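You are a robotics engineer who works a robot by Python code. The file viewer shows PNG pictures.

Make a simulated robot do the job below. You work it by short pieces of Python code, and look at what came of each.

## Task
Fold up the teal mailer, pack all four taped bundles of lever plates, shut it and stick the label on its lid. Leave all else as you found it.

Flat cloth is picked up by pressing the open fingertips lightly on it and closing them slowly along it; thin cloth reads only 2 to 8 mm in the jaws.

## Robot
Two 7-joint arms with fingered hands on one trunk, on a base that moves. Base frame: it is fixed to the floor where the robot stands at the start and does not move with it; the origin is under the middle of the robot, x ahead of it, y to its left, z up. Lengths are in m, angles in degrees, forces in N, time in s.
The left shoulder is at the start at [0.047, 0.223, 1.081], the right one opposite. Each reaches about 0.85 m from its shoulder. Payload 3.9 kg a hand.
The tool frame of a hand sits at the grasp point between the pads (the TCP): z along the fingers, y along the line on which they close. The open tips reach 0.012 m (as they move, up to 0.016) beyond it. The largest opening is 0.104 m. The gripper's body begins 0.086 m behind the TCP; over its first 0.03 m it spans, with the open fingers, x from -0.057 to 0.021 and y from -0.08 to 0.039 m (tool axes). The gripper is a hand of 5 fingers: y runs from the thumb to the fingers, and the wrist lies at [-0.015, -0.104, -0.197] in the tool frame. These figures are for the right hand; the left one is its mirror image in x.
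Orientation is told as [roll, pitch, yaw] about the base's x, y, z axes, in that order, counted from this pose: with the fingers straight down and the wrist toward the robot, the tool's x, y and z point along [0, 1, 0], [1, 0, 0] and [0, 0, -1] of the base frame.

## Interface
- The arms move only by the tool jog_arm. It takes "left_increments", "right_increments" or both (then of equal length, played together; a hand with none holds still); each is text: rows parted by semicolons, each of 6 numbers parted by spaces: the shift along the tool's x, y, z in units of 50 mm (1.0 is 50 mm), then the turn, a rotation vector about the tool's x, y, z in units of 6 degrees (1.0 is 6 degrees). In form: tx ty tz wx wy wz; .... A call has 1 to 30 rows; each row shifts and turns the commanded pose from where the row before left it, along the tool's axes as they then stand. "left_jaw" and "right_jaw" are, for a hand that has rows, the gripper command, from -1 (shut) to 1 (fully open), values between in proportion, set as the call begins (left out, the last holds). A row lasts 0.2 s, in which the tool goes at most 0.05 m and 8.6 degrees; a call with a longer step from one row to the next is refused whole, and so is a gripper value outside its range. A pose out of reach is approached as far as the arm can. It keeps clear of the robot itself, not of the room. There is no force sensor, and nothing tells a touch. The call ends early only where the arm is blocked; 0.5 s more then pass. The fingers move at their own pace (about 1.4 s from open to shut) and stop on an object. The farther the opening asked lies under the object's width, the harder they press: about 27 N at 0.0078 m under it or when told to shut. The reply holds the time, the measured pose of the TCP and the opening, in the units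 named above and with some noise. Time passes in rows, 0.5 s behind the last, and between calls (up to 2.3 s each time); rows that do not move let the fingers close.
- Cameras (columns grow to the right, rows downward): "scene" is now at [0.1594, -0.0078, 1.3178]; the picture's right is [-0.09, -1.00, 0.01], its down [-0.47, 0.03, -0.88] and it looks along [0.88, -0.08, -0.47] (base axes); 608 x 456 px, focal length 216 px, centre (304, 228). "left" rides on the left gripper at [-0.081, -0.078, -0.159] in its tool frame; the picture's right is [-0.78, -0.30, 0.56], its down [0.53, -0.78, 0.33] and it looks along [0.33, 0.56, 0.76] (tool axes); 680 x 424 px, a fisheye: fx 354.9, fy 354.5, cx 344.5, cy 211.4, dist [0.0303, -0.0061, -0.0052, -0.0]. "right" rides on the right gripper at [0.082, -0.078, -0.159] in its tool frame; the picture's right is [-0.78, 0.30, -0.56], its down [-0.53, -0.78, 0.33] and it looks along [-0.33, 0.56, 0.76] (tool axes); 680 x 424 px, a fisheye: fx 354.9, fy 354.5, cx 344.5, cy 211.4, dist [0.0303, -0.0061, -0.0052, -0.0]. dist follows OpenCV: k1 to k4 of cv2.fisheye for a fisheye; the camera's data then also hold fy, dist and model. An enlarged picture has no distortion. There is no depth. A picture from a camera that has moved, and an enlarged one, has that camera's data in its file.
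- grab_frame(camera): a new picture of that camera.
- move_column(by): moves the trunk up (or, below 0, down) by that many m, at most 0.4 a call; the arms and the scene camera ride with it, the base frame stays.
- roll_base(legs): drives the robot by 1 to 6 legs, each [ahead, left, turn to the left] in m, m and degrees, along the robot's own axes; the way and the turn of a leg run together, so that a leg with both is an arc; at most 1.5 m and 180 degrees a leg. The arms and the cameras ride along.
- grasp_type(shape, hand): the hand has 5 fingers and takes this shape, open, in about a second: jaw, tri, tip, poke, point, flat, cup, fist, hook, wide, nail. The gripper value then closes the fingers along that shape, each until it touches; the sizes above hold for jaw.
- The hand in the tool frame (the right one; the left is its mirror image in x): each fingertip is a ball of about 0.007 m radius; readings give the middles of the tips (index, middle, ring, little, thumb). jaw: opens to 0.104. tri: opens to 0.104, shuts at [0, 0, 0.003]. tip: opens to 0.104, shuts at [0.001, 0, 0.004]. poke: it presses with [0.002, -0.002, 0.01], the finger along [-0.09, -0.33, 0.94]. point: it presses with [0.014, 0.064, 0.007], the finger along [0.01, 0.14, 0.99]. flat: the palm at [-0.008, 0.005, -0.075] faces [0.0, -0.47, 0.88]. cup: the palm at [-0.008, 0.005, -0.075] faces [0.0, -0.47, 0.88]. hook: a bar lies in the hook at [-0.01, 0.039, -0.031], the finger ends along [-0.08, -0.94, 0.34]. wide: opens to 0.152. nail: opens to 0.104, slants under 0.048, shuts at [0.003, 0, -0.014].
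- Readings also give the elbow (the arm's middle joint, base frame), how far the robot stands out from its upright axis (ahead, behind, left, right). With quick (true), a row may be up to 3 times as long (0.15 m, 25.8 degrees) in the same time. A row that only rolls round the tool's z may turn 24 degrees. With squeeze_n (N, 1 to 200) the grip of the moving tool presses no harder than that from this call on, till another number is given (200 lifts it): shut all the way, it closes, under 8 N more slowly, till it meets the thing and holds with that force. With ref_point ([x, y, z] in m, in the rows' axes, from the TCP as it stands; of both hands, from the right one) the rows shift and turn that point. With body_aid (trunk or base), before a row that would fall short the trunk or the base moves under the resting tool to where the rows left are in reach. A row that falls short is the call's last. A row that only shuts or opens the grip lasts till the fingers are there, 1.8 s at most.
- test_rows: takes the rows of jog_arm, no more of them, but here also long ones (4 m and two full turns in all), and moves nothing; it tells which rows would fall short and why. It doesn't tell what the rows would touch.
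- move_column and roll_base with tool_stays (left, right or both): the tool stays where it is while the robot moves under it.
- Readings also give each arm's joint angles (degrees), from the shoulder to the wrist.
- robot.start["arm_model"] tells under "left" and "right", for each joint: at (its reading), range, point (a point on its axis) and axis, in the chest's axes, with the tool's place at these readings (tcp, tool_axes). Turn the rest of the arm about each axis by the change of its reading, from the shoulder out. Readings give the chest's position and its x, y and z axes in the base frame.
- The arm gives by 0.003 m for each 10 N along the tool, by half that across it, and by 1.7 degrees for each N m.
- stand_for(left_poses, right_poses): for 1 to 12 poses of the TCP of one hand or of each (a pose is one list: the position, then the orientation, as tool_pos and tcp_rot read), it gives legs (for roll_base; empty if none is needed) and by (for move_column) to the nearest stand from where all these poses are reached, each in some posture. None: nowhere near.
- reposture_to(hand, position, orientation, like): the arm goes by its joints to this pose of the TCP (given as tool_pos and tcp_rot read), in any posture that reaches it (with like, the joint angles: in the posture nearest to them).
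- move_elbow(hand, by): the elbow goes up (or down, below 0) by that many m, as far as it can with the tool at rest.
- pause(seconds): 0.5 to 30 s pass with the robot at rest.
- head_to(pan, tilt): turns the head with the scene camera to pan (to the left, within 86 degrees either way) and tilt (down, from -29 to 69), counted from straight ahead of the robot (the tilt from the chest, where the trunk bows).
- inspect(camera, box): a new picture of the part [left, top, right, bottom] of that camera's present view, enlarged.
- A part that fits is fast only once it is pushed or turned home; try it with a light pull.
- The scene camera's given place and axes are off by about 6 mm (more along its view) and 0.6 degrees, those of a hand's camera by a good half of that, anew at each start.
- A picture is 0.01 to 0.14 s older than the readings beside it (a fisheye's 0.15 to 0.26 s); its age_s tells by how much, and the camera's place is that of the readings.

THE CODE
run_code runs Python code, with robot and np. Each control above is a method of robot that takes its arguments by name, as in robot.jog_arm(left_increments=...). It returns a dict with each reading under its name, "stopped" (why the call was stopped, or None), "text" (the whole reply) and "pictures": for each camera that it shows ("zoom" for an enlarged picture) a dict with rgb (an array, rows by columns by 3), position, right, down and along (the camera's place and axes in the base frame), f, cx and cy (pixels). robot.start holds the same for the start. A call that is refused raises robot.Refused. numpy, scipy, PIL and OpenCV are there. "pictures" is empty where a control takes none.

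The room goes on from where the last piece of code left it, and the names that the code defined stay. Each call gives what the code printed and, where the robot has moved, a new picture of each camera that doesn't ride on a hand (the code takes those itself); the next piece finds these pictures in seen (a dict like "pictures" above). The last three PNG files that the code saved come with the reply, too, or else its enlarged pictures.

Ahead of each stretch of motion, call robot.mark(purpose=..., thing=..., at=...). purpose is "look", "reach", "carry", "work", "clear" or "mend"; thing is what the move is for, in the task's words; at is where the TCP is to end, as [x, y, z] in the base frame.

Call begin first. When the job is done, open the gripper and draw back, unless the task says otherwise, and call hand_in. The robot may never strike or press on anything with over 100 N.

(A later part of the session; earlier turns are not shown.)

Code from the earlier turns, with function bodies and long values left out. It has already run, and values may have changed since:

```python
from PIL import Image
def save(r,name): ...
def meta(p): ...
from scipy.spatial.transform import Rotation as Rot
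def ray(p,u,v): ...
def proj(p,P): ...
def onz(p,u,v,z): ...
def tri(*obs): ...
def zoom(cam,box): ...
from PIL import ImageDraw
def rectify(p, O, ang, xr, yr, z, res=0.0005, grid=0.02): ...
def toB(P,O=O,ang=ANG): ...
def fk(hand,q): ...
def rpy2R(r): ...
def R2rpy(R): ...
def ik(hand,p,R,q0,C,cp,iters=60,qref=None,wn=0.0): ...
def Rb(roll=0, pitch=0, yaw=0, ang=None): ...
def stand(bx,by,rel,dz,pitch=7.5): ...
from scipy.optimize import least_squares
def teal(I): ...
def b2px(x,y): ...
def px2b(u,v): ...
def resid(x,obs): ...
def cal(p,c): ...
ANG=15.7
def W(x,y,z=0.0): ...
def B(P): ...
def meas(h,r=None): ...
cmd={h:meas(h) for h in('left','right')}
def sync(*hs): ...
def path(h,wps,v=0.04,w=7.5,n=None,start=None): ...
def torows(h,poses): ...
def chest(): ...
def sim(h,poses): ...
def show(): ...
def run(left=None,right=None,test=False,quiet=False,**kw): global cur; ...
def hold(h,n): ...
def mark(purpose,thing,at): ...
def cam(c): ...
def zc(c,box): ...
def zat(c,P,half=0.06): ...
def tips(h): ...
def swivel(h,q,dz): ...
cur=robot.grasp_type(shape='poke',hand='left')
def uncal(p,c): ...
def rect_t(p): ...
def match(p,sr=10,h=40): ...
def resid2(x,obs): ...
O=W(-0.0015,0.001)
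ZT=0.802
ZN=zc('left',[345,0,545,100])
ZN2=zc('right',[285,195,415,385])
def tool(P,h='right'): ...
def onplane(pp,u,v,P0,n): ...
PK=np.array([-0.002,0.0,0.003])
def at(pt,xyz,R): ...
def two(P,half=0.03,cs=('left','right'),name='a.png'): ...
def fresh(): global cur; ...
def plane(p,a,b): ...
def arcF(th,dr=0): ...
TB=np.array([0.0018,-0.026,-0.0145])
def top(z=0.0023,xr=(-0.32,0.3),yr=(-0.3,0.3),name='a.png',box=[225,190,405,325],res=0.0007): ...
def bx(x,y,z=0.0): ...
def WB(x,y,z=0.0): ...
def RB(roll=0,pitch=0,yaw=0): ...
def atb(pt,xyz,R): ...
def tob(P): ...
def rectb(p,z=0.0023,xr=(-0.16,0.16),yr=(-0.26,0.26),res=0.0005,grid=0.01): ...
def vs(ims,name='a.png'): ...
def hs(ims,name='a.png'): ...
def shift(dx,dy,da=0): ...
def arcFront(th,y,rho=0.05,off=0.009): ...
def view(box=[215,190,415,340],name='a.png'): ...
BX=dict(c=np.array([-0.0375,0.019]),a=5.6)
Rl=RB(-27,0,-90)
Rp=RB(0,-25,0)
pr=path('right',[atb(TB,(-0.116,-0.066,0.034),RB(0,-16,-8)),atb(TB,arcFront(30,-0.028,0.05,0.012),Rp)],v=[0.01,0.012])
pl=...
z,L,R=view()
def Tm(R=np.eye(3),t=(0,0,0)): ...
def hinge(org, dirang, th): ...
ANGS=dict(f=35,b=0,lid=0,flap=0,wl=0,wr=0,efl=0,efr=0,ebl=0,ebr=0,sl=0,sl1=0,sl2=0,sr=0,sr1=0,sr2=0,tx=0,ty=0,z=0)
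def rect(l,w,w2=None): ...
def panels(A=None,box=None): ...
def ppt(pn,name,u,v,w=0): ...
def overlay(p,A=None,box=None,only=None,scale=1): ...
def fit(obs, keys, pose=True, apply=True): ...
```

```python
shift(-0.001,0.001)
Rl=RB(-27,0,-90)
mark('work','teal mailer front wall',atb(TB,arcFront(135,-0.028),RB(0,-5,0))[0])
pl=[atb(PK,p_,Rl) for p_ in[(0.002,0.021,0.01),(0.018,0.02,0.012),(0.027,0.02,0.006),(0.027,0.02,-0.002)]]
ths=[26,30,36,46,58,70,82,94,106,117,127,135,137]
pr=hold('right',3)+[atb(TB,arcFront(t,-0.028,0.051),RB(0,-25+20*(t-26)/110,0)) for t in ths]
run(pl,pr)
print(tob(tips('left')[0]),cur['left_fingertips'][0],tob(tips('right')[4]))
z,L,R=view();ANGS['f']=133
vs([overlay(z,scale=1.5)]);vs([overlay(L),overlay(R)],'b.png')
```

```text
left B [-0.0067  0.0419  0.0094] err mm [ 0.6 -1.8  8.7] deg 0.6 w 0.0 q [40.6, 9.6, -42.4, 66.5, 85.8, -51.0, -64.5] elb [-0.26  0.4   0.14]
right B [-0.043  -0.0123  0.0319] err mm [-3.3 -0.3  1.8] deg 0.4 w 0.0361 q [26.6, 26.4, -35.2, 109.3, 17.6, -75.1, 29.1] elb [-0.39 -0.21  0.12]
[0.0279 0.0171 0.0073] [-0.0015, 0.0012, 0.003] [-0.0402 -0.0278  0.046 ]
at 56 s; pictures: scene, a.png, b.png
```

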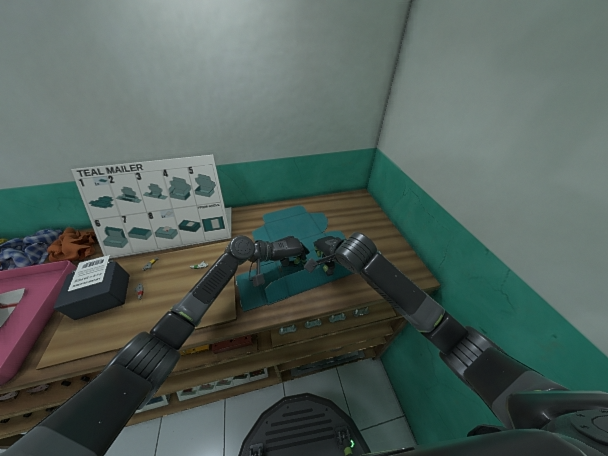

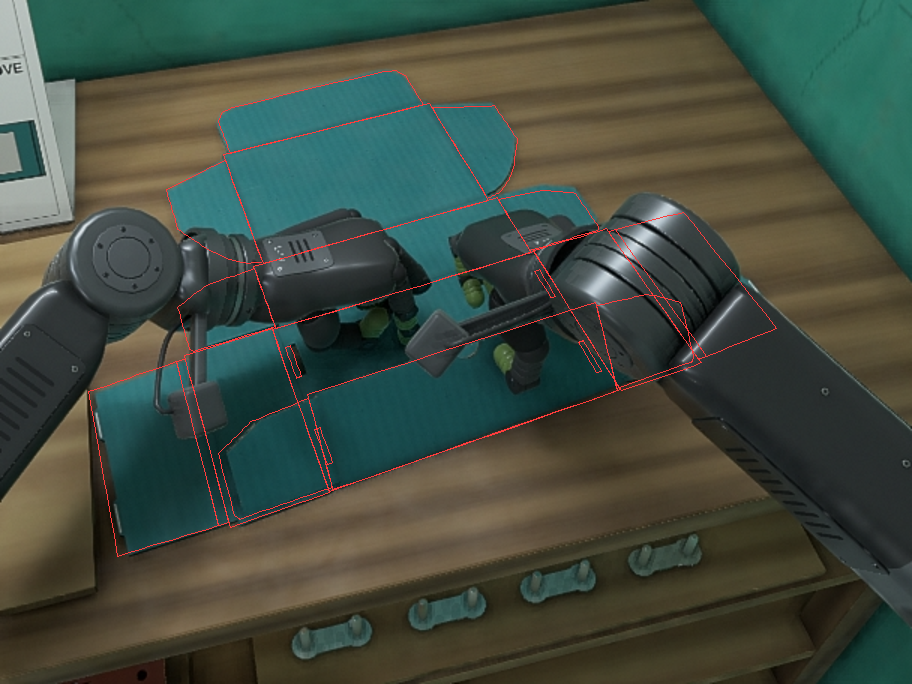

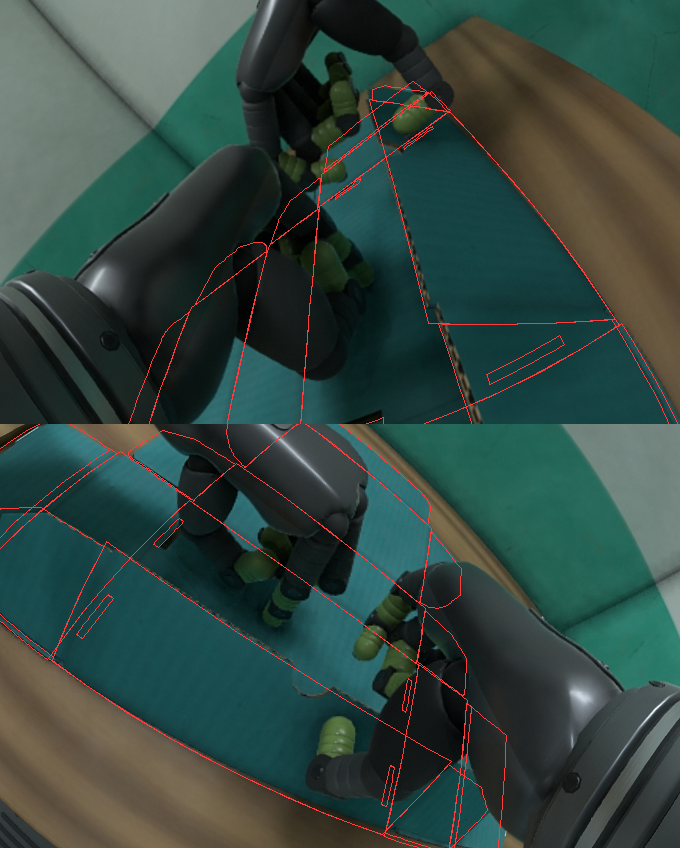

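```python
mark('clear','teal mailer front wall',atb(TB,arcFront(70,-0.028),RB(0,-10,0))[0])
pr=[atb(TB,arcFront(t,-0.028,0.051),RB(0,-5-5*(137-t)/67,0)) for t in(128,112,96,80,70)]
run(None,pr)
z,L,R=view();ANGS['f']=90
vs([overlay(z,scale=1.5)]);vs([overlay(L,only=['f','e']),overlay(R,only=['f','e'])],'b.png')
```

```text
left B [-0.0109  0.0414  0.0096] err mm [-3.6 -2.2  8.9] deg 0.6 w 0.0 q [40.6, 9.8, -42.6, 66.9, 85.8, -51.3, -64.0] elb [-0.26  0.41  0.14]
right B [-0.0987 -0.0191  0.0395] err mm [-3.3 -0.1  3.4] deg 0.1 w 0.0356 q [15.7, 32.2, -33.1, 123.2, 11.9, -73.1, 33.5] elb [-0.45 -0.23  0.11]
at 58 s; pictures: scene, a.png, b.png
```

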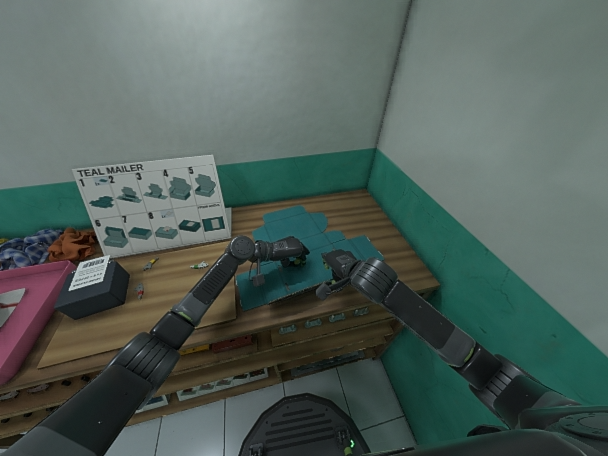

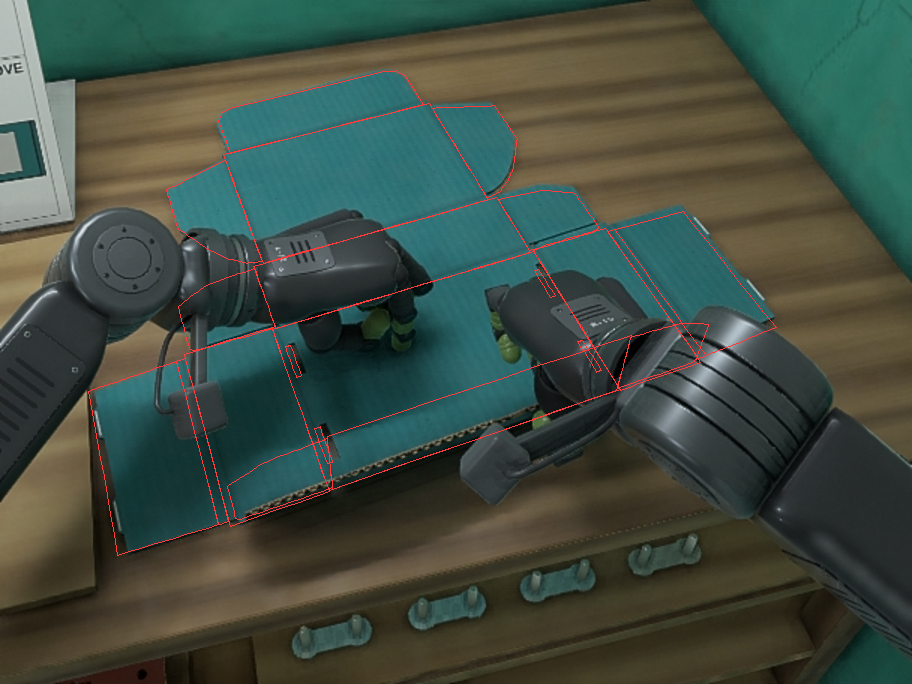

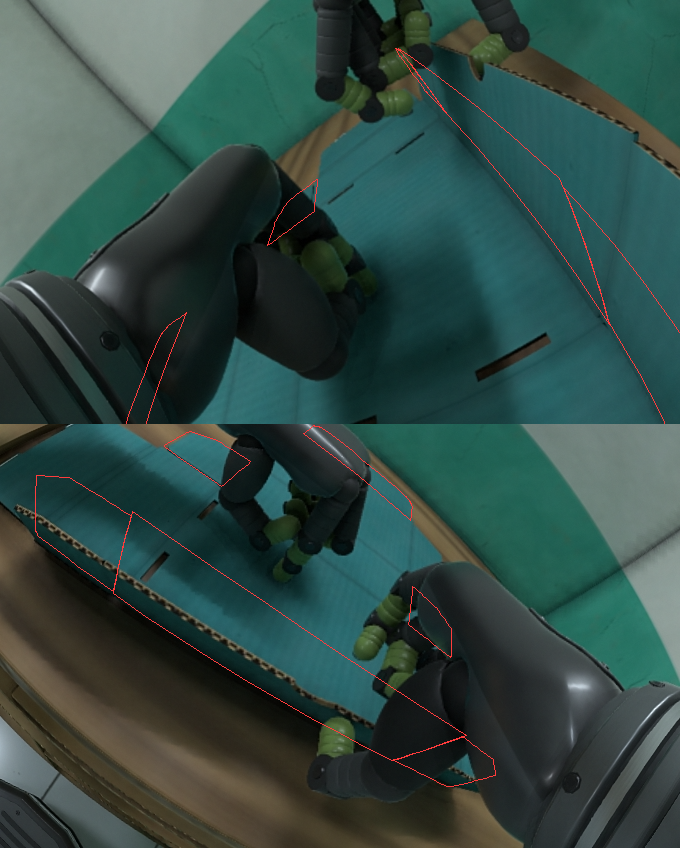

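```python
fit([(z,216.5+2,296-1,'base',-0.036,0.1005),(L,513,356,'base',-0.036,0.1005),(R,156,566-424,'base',-0.036,0.1005),(R,208,511-424,'base',0.036,0.1005),(L,410,143,'base',-0.036,-0.1005),(L,341,194,'base',0.036,-0.1005),(L,637,133,'f',0.0645,-0.1045),(R,120,572-424,'f',0.0645,-0.1045)][1:],['f'])
print(tob(tips('right')[4]))
zs=two(tips('right')[4],0.03)
```

```text
shift mm/deg [ 3.8 -4.5  1.5] {'f': np.float64(66.6)} res [1.4 1.5 1.  2.1 2.  3.3 6.4]
[-0.1022 -0.0211  0.0503]
at 58 s; pictures: a.png
```

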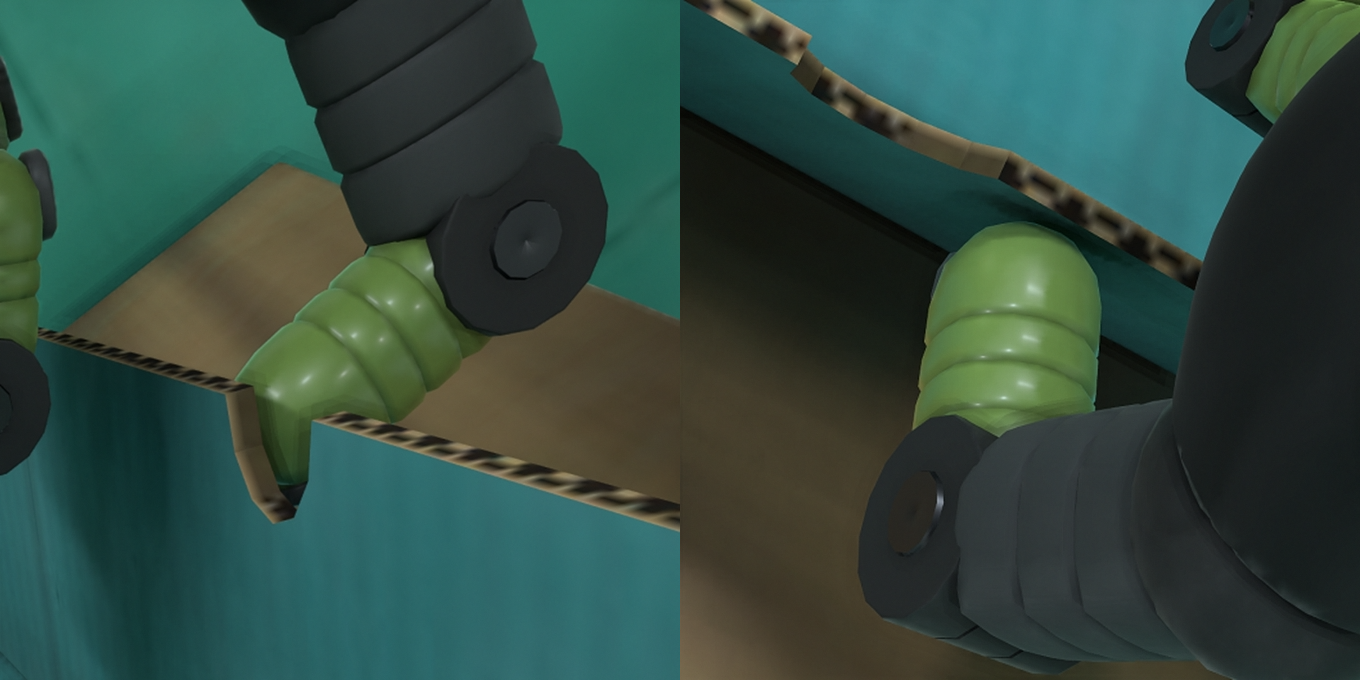

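```python
shift(-0.001,0.001);print(tob(tips('left')[0]))
mark('work','teal mailer front wall',atb(TB,arcFront(172,-0.03),RB(0,-5,0))[0])
ths=[78,90,104,118,132,146,158,167,173]
pr=[atb(TB,np.array(arcFront(t,-0.03,0.05))+[0.002,0,-0.002],RB(0,-8+3*(t-70)/100,0)) for t in ths]
run(None,pr)
print(tob(tips('right')[4]),cur['right_fingertips'][4])
z,L,R=view();ANGS['f']=170
vs([overlay(z,scale=1.5)]);vs([overlay(L,only=['f','e']),overlay(R,only=['f','e'])],'b.png')
```

```text
[0.021  0.0269 0.0065]
left B [-0.0104  0.0428  0.0112] err mm [-3.1 -0.8 10.5] deg 0.8 w 0.0 q [40.8, 9.7, -42.4, 66.0, 85.8, -51.2, -64.7] elb [-0.26  0.41  0.14]
right B [-0.0216 -0.015   0.0193] err mm [-4.7 -0.2 17.5] deg 0.3 w 0.037 q [28.4, 25.4, -35.3, 102.6, 19.5, -70.5, 25.7] elb [-0.38 -0.2   0.12]
[-0.0221 -0.0304  0.0347] [0.0009, -0.0251, -0.0177]
at 60 s; pictures: scene, a.png, b.png
```

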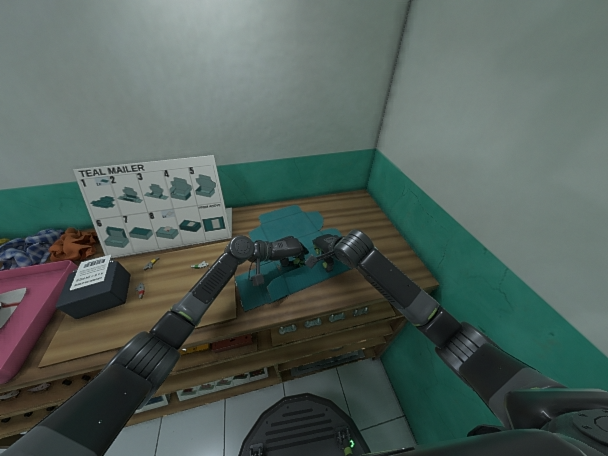

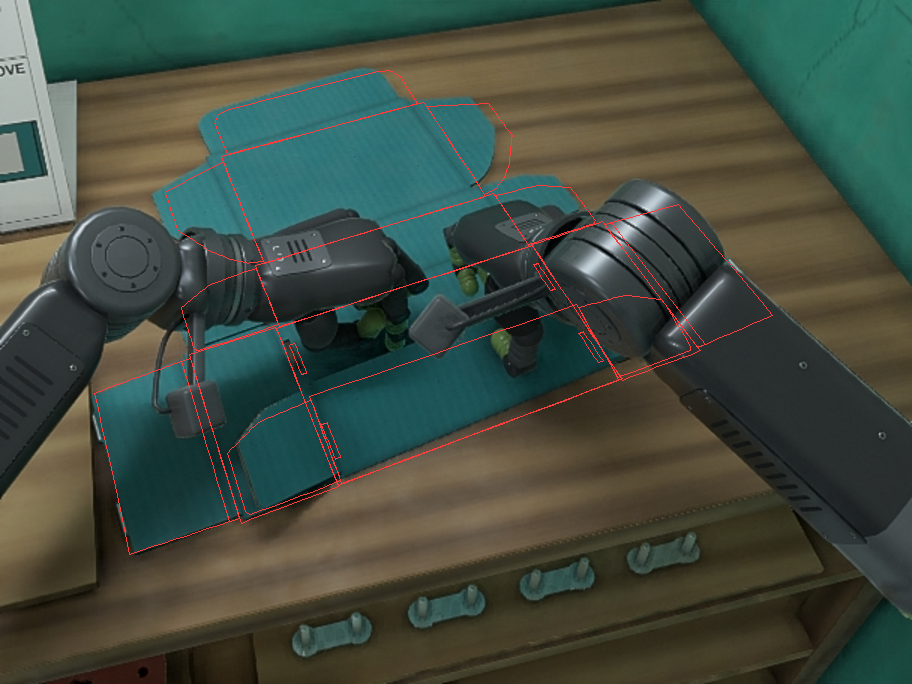

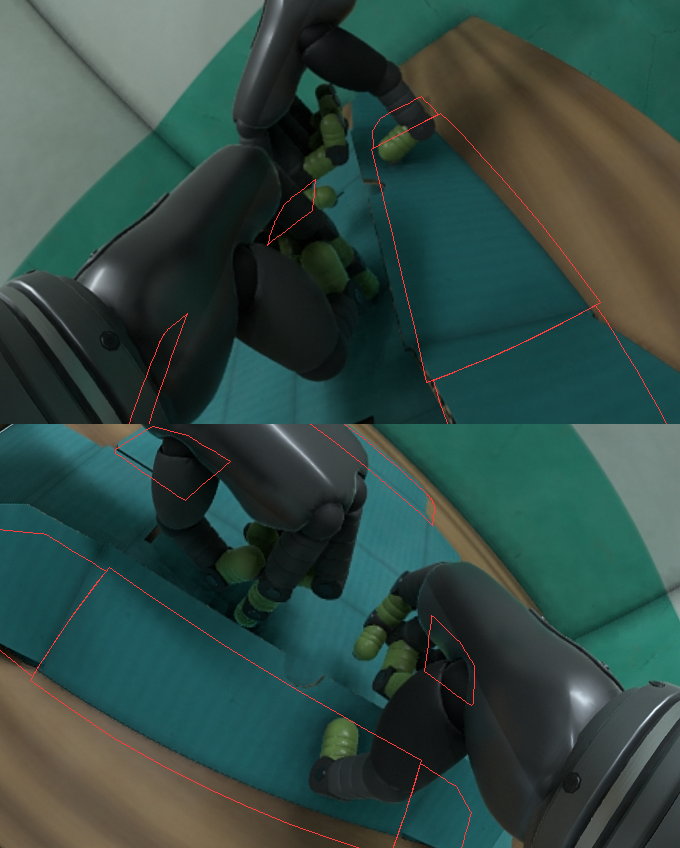

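```python
ANGS['f']=148
fit([(z,362/1.5,68/1.5,'flap',0.0595,-0.074),(z,153/1.5,193/1.5,'wl',0.055,-0.108),(z,128/1.5,553/1.5,'sl2',0.0625,0.063),(R,108,541-424,'f',0.0645,-0.1045),(L,412,346,'f',0.0645,-0.1045),(z,296/1.5,362/1.5,'base',0.036,0.1005),(L,597,312,'f',0.0,-0.1045)],['f'])
mark('clear','teal mailer front wall',atb(TB,arcFront(60,-0.028),RB(0,-10,0))[0])
pr=[atb(TB,arcFront(t,-0.028,0.051),RB(0,-5-5*(150-t)/90,0)) for t in(148,132,114,96,78,62,56)]
run(None,pr)
z,L,R=view();ANGS['f']=75
vs([overlay(z,scale=1.5)]);vs([overlay(L,only=['f','e','slot']),overlay(R,only=['f','e','slot'])],'b.png')
```

```text
shift mm/deg [5.9 3.1 1.7] {'f': np.float64(146.7)} res [1.7 1.2 2.2 3.4 2.5 4.5 2.1]
left B [-0.0099  0.0427  0.0116] err mm [-2.6 -0.9 10.9] deg 0.6 w 0.0 q [40.6, 9.9, -42.6, 66.9, 85.7, -51.4, -63.8] elb [-0.26  0.41  0.14]
right B [-0.0969 -0.025   0.0287] err mm [-2.4 -0.1  0.1] deg 0.3 w 0.0359 q [15.2, 34.7, -33.0, 121.6, 15.3, -68.2, 31.1] elb [-0.46 -0.25  0.12]
at 62 s; pictures: scene, a.png, b.png
```

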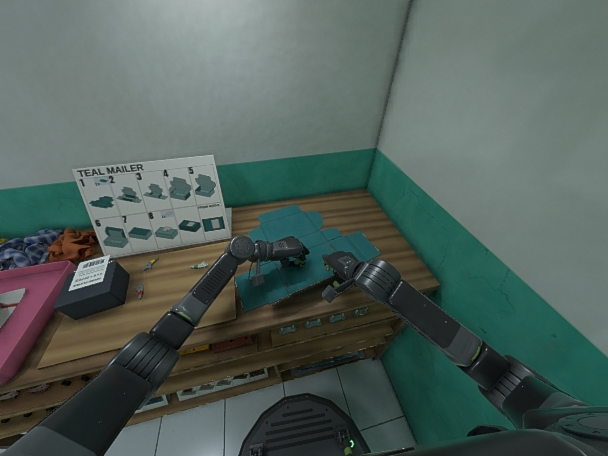

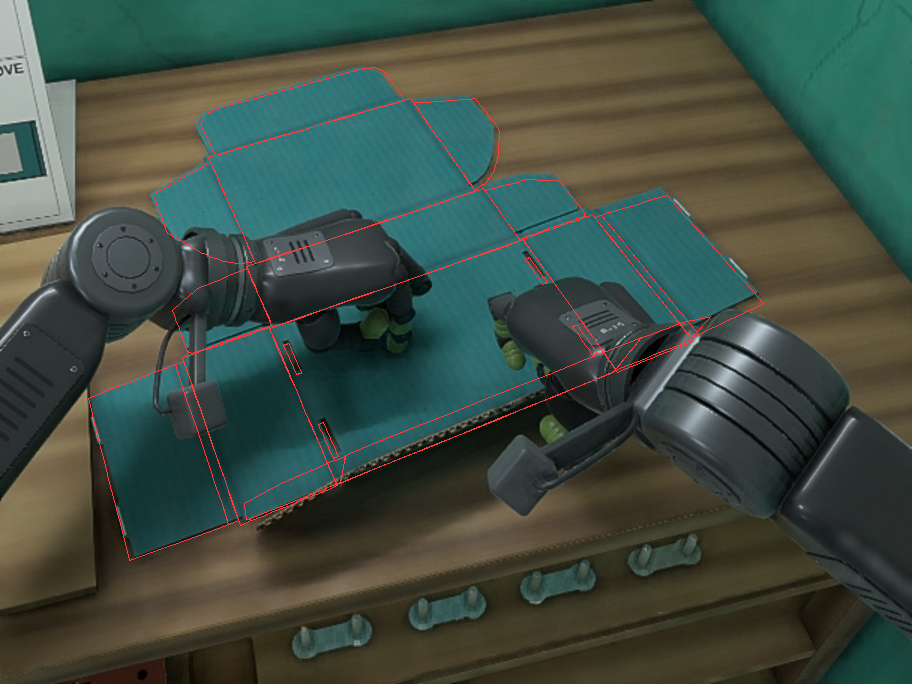

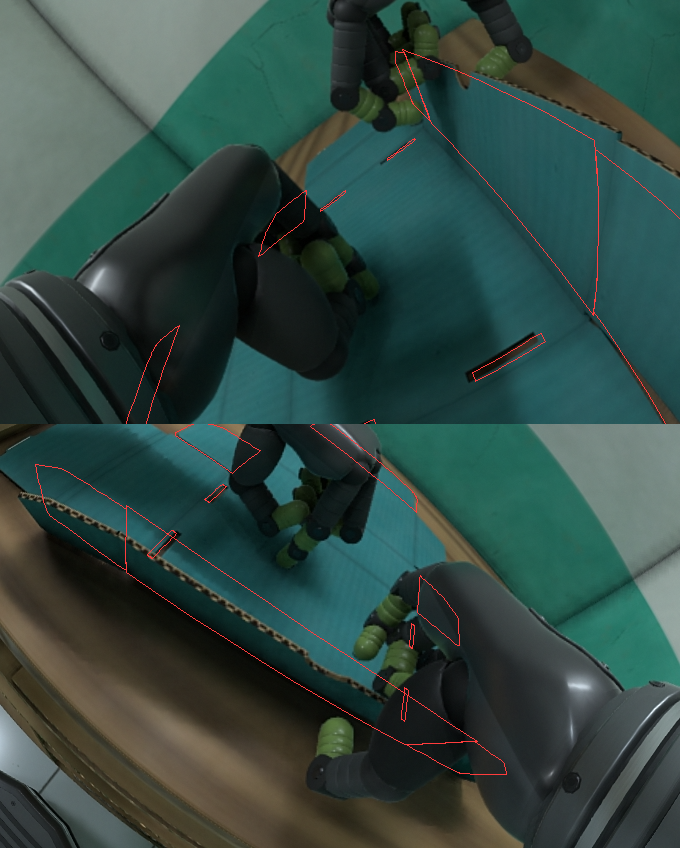

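```python
ANGS['f']=66
fit([(z,374/1.5,68/1.5,'flap',0.0595,-0.074),(z,151/1.5,194/1.5,'wl',0.055,-0.108),(z,128/1.5,557/1.5,'sl2',0.0625,0.063),(z,661/1.5,188/1.5,'sr2',0.0625,0.063),(L,502,357,'base',-0.036,0.1005),(L,396,152,'base',-0.036,-0.1005),(R,168,543-424,'base',-0.036,0.1005),(R,122,544-424,'f',0.0645,-0.1045),(L,618,132,'f',0.0645,-0.1045)],['f'])
zf=zat('right',WB(-0.09,0.08,0.04),0.09)
hs([overlay(zf,only=['f','e','slot']),zat('left',tips('right')[4],0.04)['rgb']])
print(tob(tips('right')[4]),BX)
```

```text
shift mm/deg [ 3.8 -2.5  0.1] {'f': np.float64(61.5)} res [9.5 4.3 3.5 5.9 1.7 1.3 1.  5.2 1.7]
[-0.11   -0.0245  0.0394] {'c': array([-0.021 ,  0.0157]), 'a': np.float64(10.575311370412432)}
at 62 s; pictures: a.png
```

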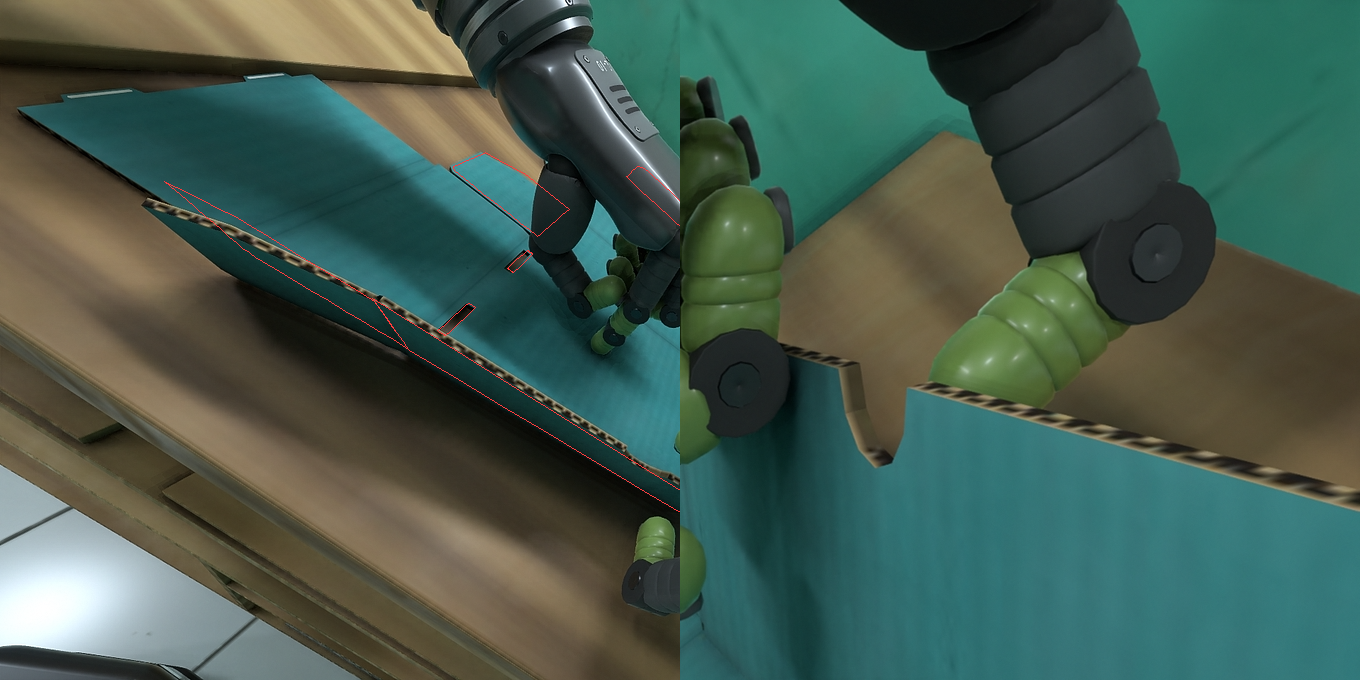

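```python
mark('clear','teal mailer front wall',WB(-0.075,-0.02,0.105))
pr=path('right',[atb(TB,(-0.098,-0.025,0.07),RB(0,-8,0)),(WB(-0.075,-0.02,0.105),RB(0,0,0))],v=0.018)
run(None,pr)
z,L,R=view();ANGS['f']=90
vs([overlay(z,scale=1.5)]);vs([overlay(L,only=['f','e','slot']),overlay(R,only=['f','e','slot'])],'b.png')
```

```text
left B [-0.0111  0.0435  0.0106] err mm [-3.9 -0.1  9.9] deg 0.6 w 0.0 q [40.6, 9.9, -42.6, 67.0, 85.7, -51.4, -63.8] elb [-0.26  0.41  0.14]
right B [-0.0937 -0.018   0.1074] err mm [-2.6 -0.3  2.4] deg 0.2 w 0.0359 q [31.6, 30.6, -32.1, 122.8, 29.4, -93.1, 30.1] elb [-0.38 -0.23  0.15]
at 64 s; pictures: scene, a.png, b.png
```

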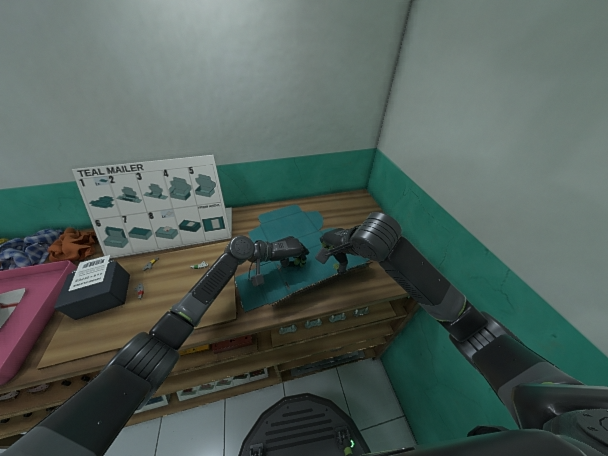

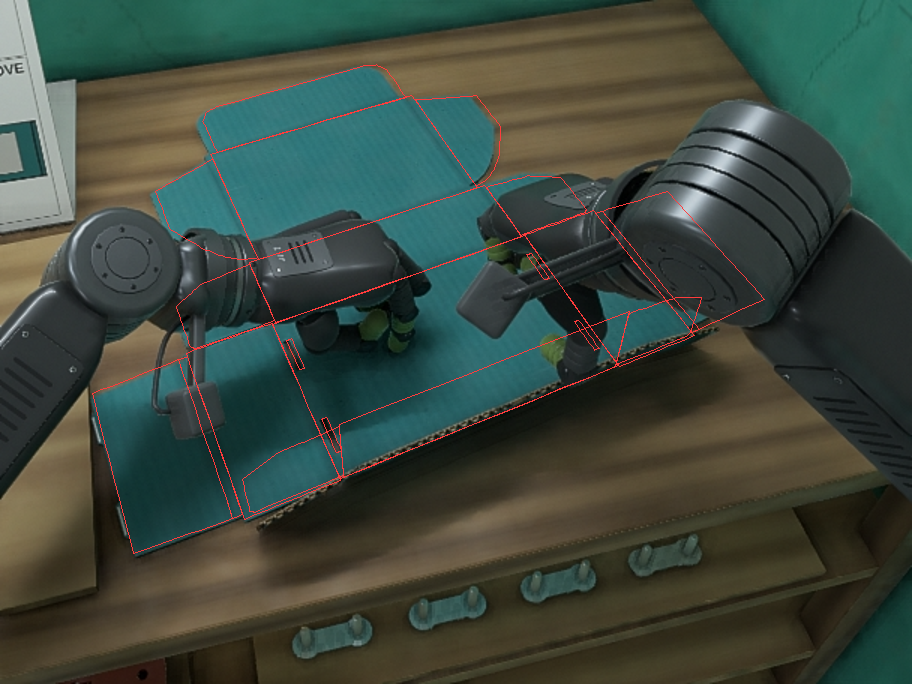

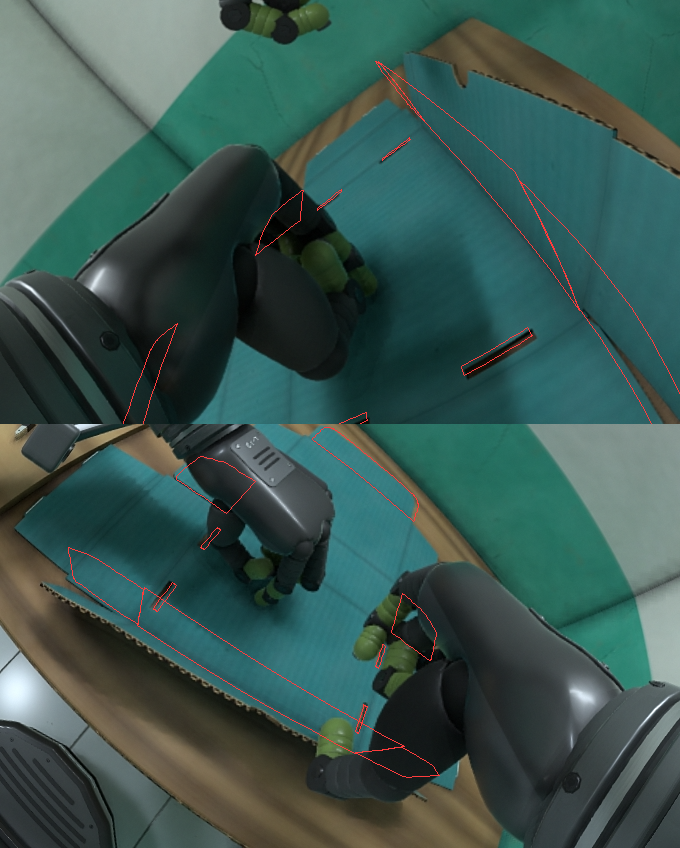

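```python
ANGS['f']=61
pN=np.array([-0.1242,-0.0496,0.0402])  # right TCP when ZN was taken (older bench frame)
# middle finger DIP from the present pictures
za=zat('right',tips('right')[1],0.04);zb=zat('left',tips('right')[1],0.06)
hs([za['rgb'],zb['rgb'],ZN['rgb']])
p_then=np.array([0.7527,0.0498,0])  # placeholder, recomputed below
X,e=tri((ZN,604,116),(ZN2,229,530));Xb,_=tri((ZN,466,232),(ZN2,301,387))
Rthen=Rb(0,0,0)
pthen=Xb-Rthen@np.array([0.0022,-0.026,-0.0147])
for nm,u,v in[('mid DIP',296,268),('mid PIP',170,374)]:
    print(nm,Rthen.T@(onplane(ZN,u,v,pthen+Rthen@[-0.0015,0,0],Rthen[:,0])-pthen))
```

```text
mid DIP [-0.0015  0.0029 -0.0307]
mid PIP [-0.0015  0.0318 -0.0309]
at 64 s; pictures: none, as the robot has not moved
```

```python
shift(-0.002,0.001,0.4)
mark('reach','teal mailer back wall',W(0.04,0.33,0.07))
pl=path('left',[(cmd['left'][0]+[0,0,0.035],cmd['left'][1]),(W(0.01,0.17,0.08),Rb(-18,0,-88)),(W(0.04,0.33,0.075),Rb(-10,0,-92))],v=[0.02,0.04,0.04])
pr=hold('right',3)+path('right',[(WB(-0.105,0.045,0.1),RB(0,-22,0))],v=0.015)
run(pl,pr,test=True)
run(pl,pr)
cur=robot.grasp_type(shape='flat',hand='left');print(cur['left_fingertips'])
cur=robot.grasp_type(shape='jaw',hand='right');print(cur['right_fingertips'])
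z,L,R=view([150,190,400,340])
```

```text
left n 11 end q [ 55.  33. -39.  60.  95. -85. -77.] maxerr 0.0000 q6min -85.0 elbow Y min 0.402 z min 0.147
right n 11 end q [ 13.  30. -40. 136.  -2. -74.  39.] maxerr 0.0001 q6min -92.0 elbow Y min -0.231 z min 0.106
every row is in reach
left fingertips at the last pose, as now bent (base frame): [[0.694, 0.383, 0.878], [0.705, 0.392, 0.924], [0.719, 0.4, 0.931], [0.73, 0.405, 0.937], [0.691, 0.386, 0.918]]
right fingertips at the last pose, as now bent (base frame): [[0.623, 0.062, 0.926], [0.594, 0.035, 0.946], [0.595, 0.018, 0.952], [0.597, 0.006, 0.958], [0.581, 0.041, 0.908]]
left B [0.0423 0.3307 0.0794] err mm [2.3 0.7 4.4] deg 0.2 w 0.0 q [54.4, 33.8, -37.6, 61.4, 94.8, -85.3, -75.6] elb [-0.23  0.53  0.23]
right B [-0.137   0.0406  0.1017] err mm [-2.2  0.1  1.7] deg 0.3 w 0.0359 q [13.0, 30.3, -40.2, 137.8, -2.3, -74.9, 38.7] elb [-0.46 -0.22  0.1 ]
[[-0.0107, 0.0954, -0.0225], [0.0108, 0.0985, -0.0133], [0.0314, 0.0931, -0.019], [0.0576, 0.0677, -0.0291], [-0.0434, 0.0542, -0.0451]]
[[0.005, 0.0565, 0.0033], [-0.0111, 0.0558, 0.0031], [-0.0269, 0.0523, 0.0016], [-0.044, 0.0477, -0.0142], [0.0025, -0.0579, 0.0017]]
at 69 s; pictures: scene, a.png, b.png
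```

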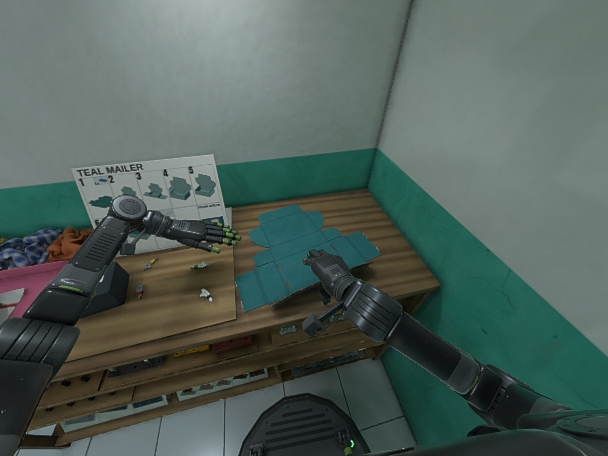

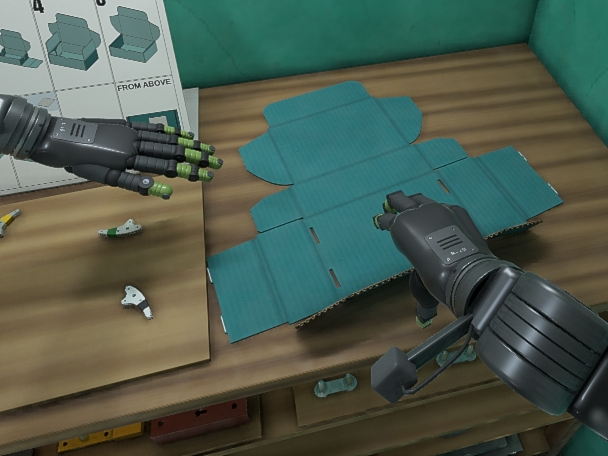

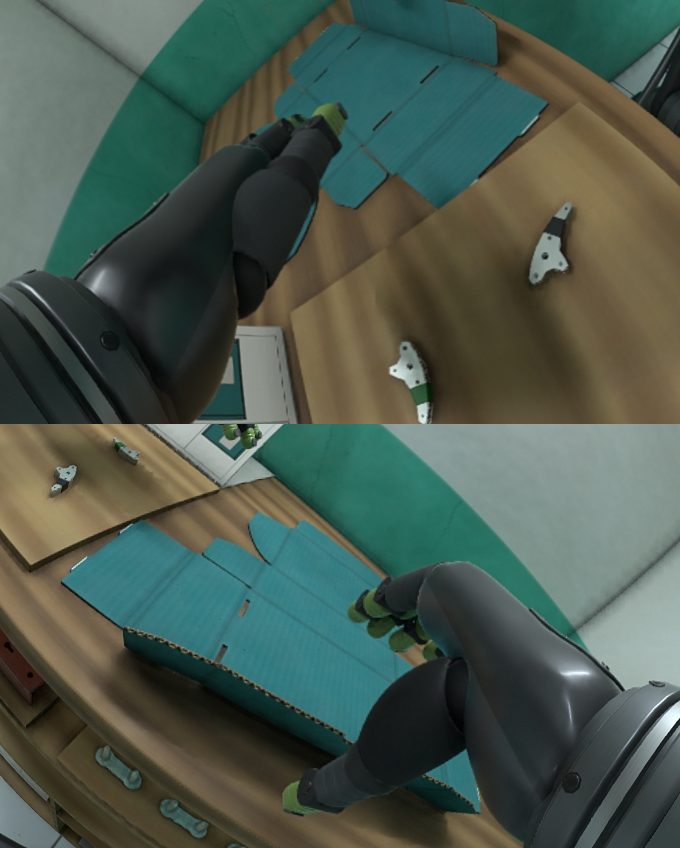

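```python
show();sync('left','right')
fit([(z,315,235.5,'base',0.036,0.1005),(z,334.5,278,'base',-0.036,0.1005),(z,445,186,'base',0.036,-0.1005),(z,231,343,'sl2',0.0625,0.063),(z,562,200,'sr2',0.0625,-0.063),(L,382.5,121,'base',0.036,0.1005),(L,429,74,'base',-0.036,0.1005),(R,245,607.5-424,'base',0.036,0.1005),(R,221,654-424,'base',-0.036,0.1005),(R,124,628-424,'efl',0.0635,0.046)],['efl'])
ANGS['f']=61
vs([overlay(z,scale=1.5)]);vs([overlay(L,only=['f','e','slot']),overlay(R,only=['f','e','slot'])],'b.png')
zh=zat('right',tips('left')[1]+[0,0.04,0.02],0.12);save(zh,'c.png')
```

```text
left B [0.0422 0.3308 0.0794] err mm [2.2 0.8 4.4] deg 0.1 w 0.0002 q [54.4, 33.8, -37.6, 61.4, 94.8, -85.3, -75.6] elb [-0.24  0.53  0.23]
right B [-0.137   0.0407  0.1014] err mm [-2.2  0.1  1.4] deg 0.3 w 0.0953 q [13.0, 30.3, -40.2, 137.7, -2.3, -74.9, 38.7] elb [-0.46 -0.22  0.1 ]
shift mm/deg [4.1 1.2 0.9] {'efl': np.float64(-4.5)} res [0.8 0.5 3.6 1.4 2.3 1.7 1.8 0.6 2.2 1.3]
at 69 s; pictures: a.png, b.png, c.png
```

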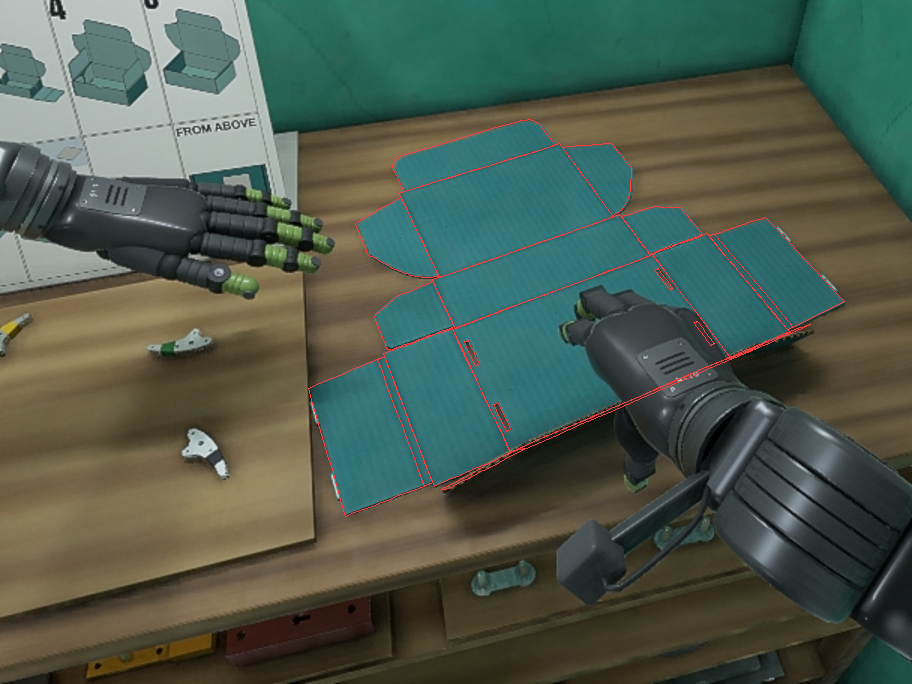

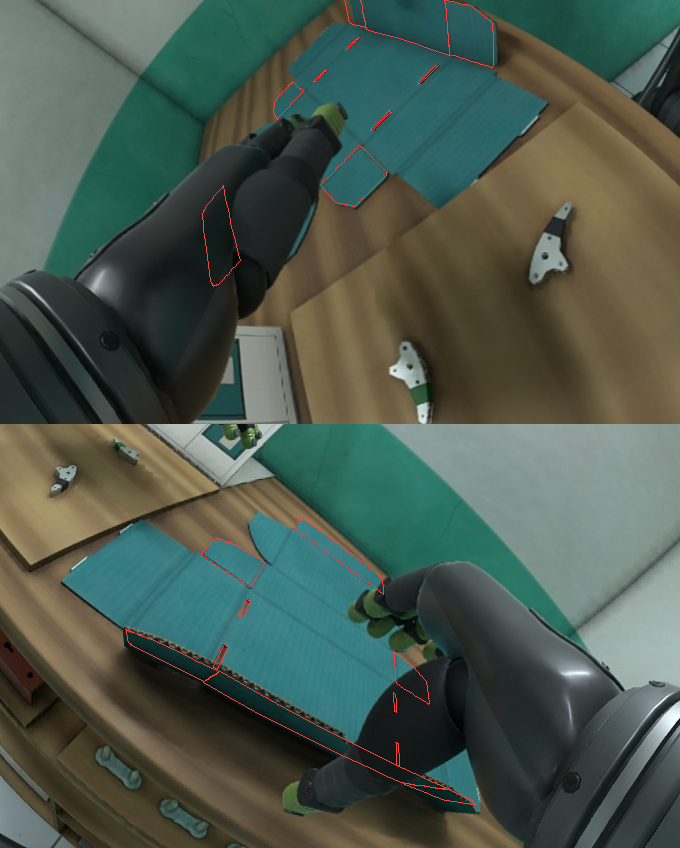

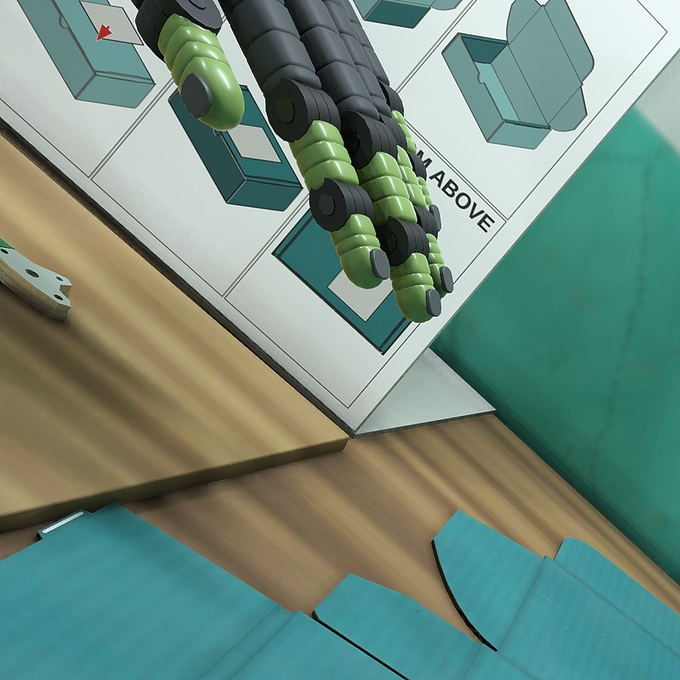

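```python
print(BX)
g=(WB(-0.0865,0.045,0.033),RB(0,-27,0))
mark('reach','teal mailer front wall',g[0])
pr=path('right',[(WB(-0.103,0.045,0.068),RB(0,-26,0)),g],v=[0.012,0.012])
run(None,pr,right_jaw=-0.25,squeeze_n=15,quiet=True)
run(None,hold('right',1),right_jaw=-1)
print(cur['right_fingertips'])
NB=dict(c=np.array([-0.075,0.003]),a=-3.0);OB=dict(BX)
BX.update(NB)
up=(WB(-0.047,0.045,0.155),RB(0,-8,0))
mark('carry','teal mailer',up[0])
pr=path('right',[up],v=0.015)
run(None,pr,test=True)
run(None,pr)
z,L,R=view([150,170,420,340])
```

```text
{'c': array([-0.0191,  0.0176]), 'a': np.float64(11.915807936548923)}
left B [0.0422 0.3308 0.0794] err mm [0. 0. 0.] deg 0.0 w 0.0002 q [54.4, 33.8, -37.6, 61.3, 94.8, -85.2, -75.6] elb [-0.24  0.53  0.23]
right B [-0.1125  0.0427  0.0324] err mm [ 0.5 -1.  -0.6] deg 0.2 w 0.0024 q [6.2, 30.9, -41.8, 125.4, -13.4, -53.8, 43.6] elb [-0.5  -0.22  0.1 ]
[[0.0053, 0.0057, 0.0027], [-0.0122, 0.0066, 0.0029], [-0.027, 0.0061, 0.0006], [-0.0429, 0.0046, -0.0123], [0.0006, -0.0067, 0.002]]
right n 10 end q [  30.   11.  -38.  132.   -0. -111.   38.] maxerr 0.0000 q6min -111.0 elbow Y min -0.217 z min 0.094
every row is in reach
right fingertips at the last pose, as now bent (base frame): [[0.628, 0.073, 0.955], [0.632, 0.057, 0.955], [0.634, 0.041, 0.958], [0.635, 0.025, 0.97], [0.616, 0.065, 0.954]]
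left B [0.0422 0.3306 0.0797] err mm [-0.1 -0.2  0.3] deg 0.0 w 0.0002 q [54.3, 33.9, -37.5, 61.7, 94.8, -85.2, -75.4] elb [-0.23  0.54  0.23]
right B [-0.1186  0.0508  0.1533] err mm [ 1.   0.4 -1.7] deg 0.4 w 0.0014 q [31.3, 12.8, -39.0, 132.5, 1.1, -111.3, 39.6] elb [-0.35 -0.13  0.11]
at 76 s; pictures: scene, a.png, b.png
```

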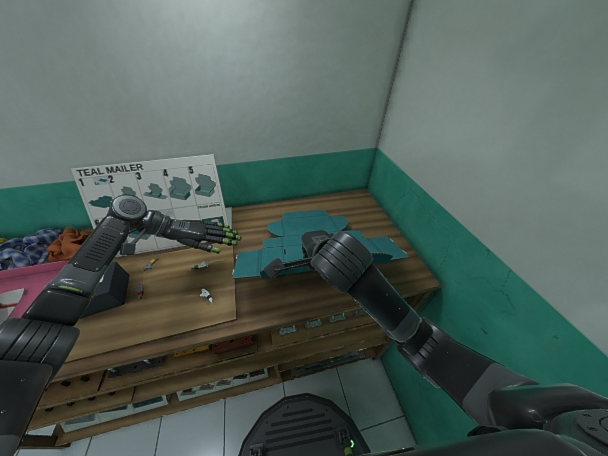

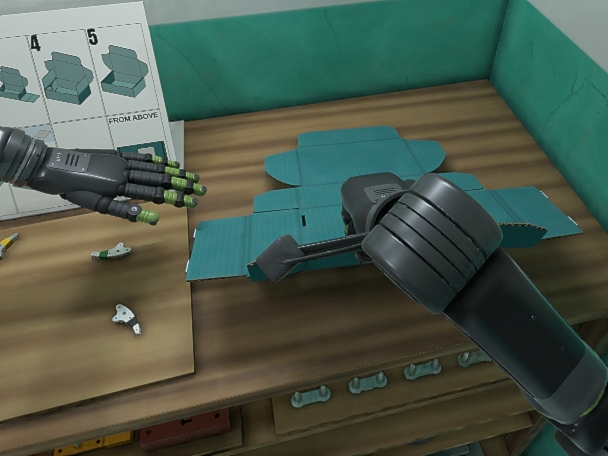

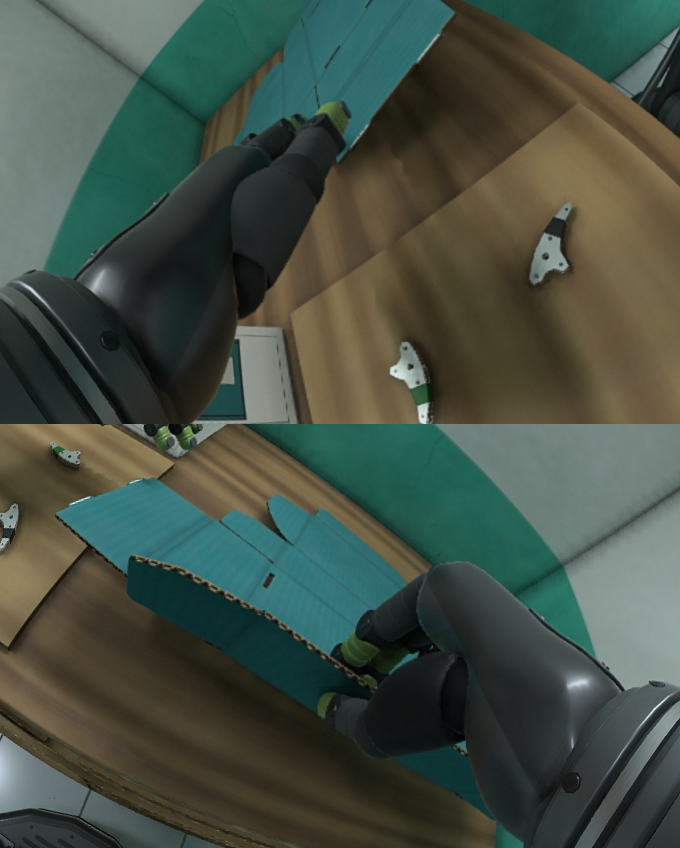

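```python
z=zc('scene',[225,195,415,300]);zr=zc('right',[40,40,350,220])
save(z,'a.png');save(zr,'b.png')
zl=zc('left',[230,0,460,170]);save(zl,'c.png')
```

```text
at 76 s; pictures: a.png, b.png, c.png
```

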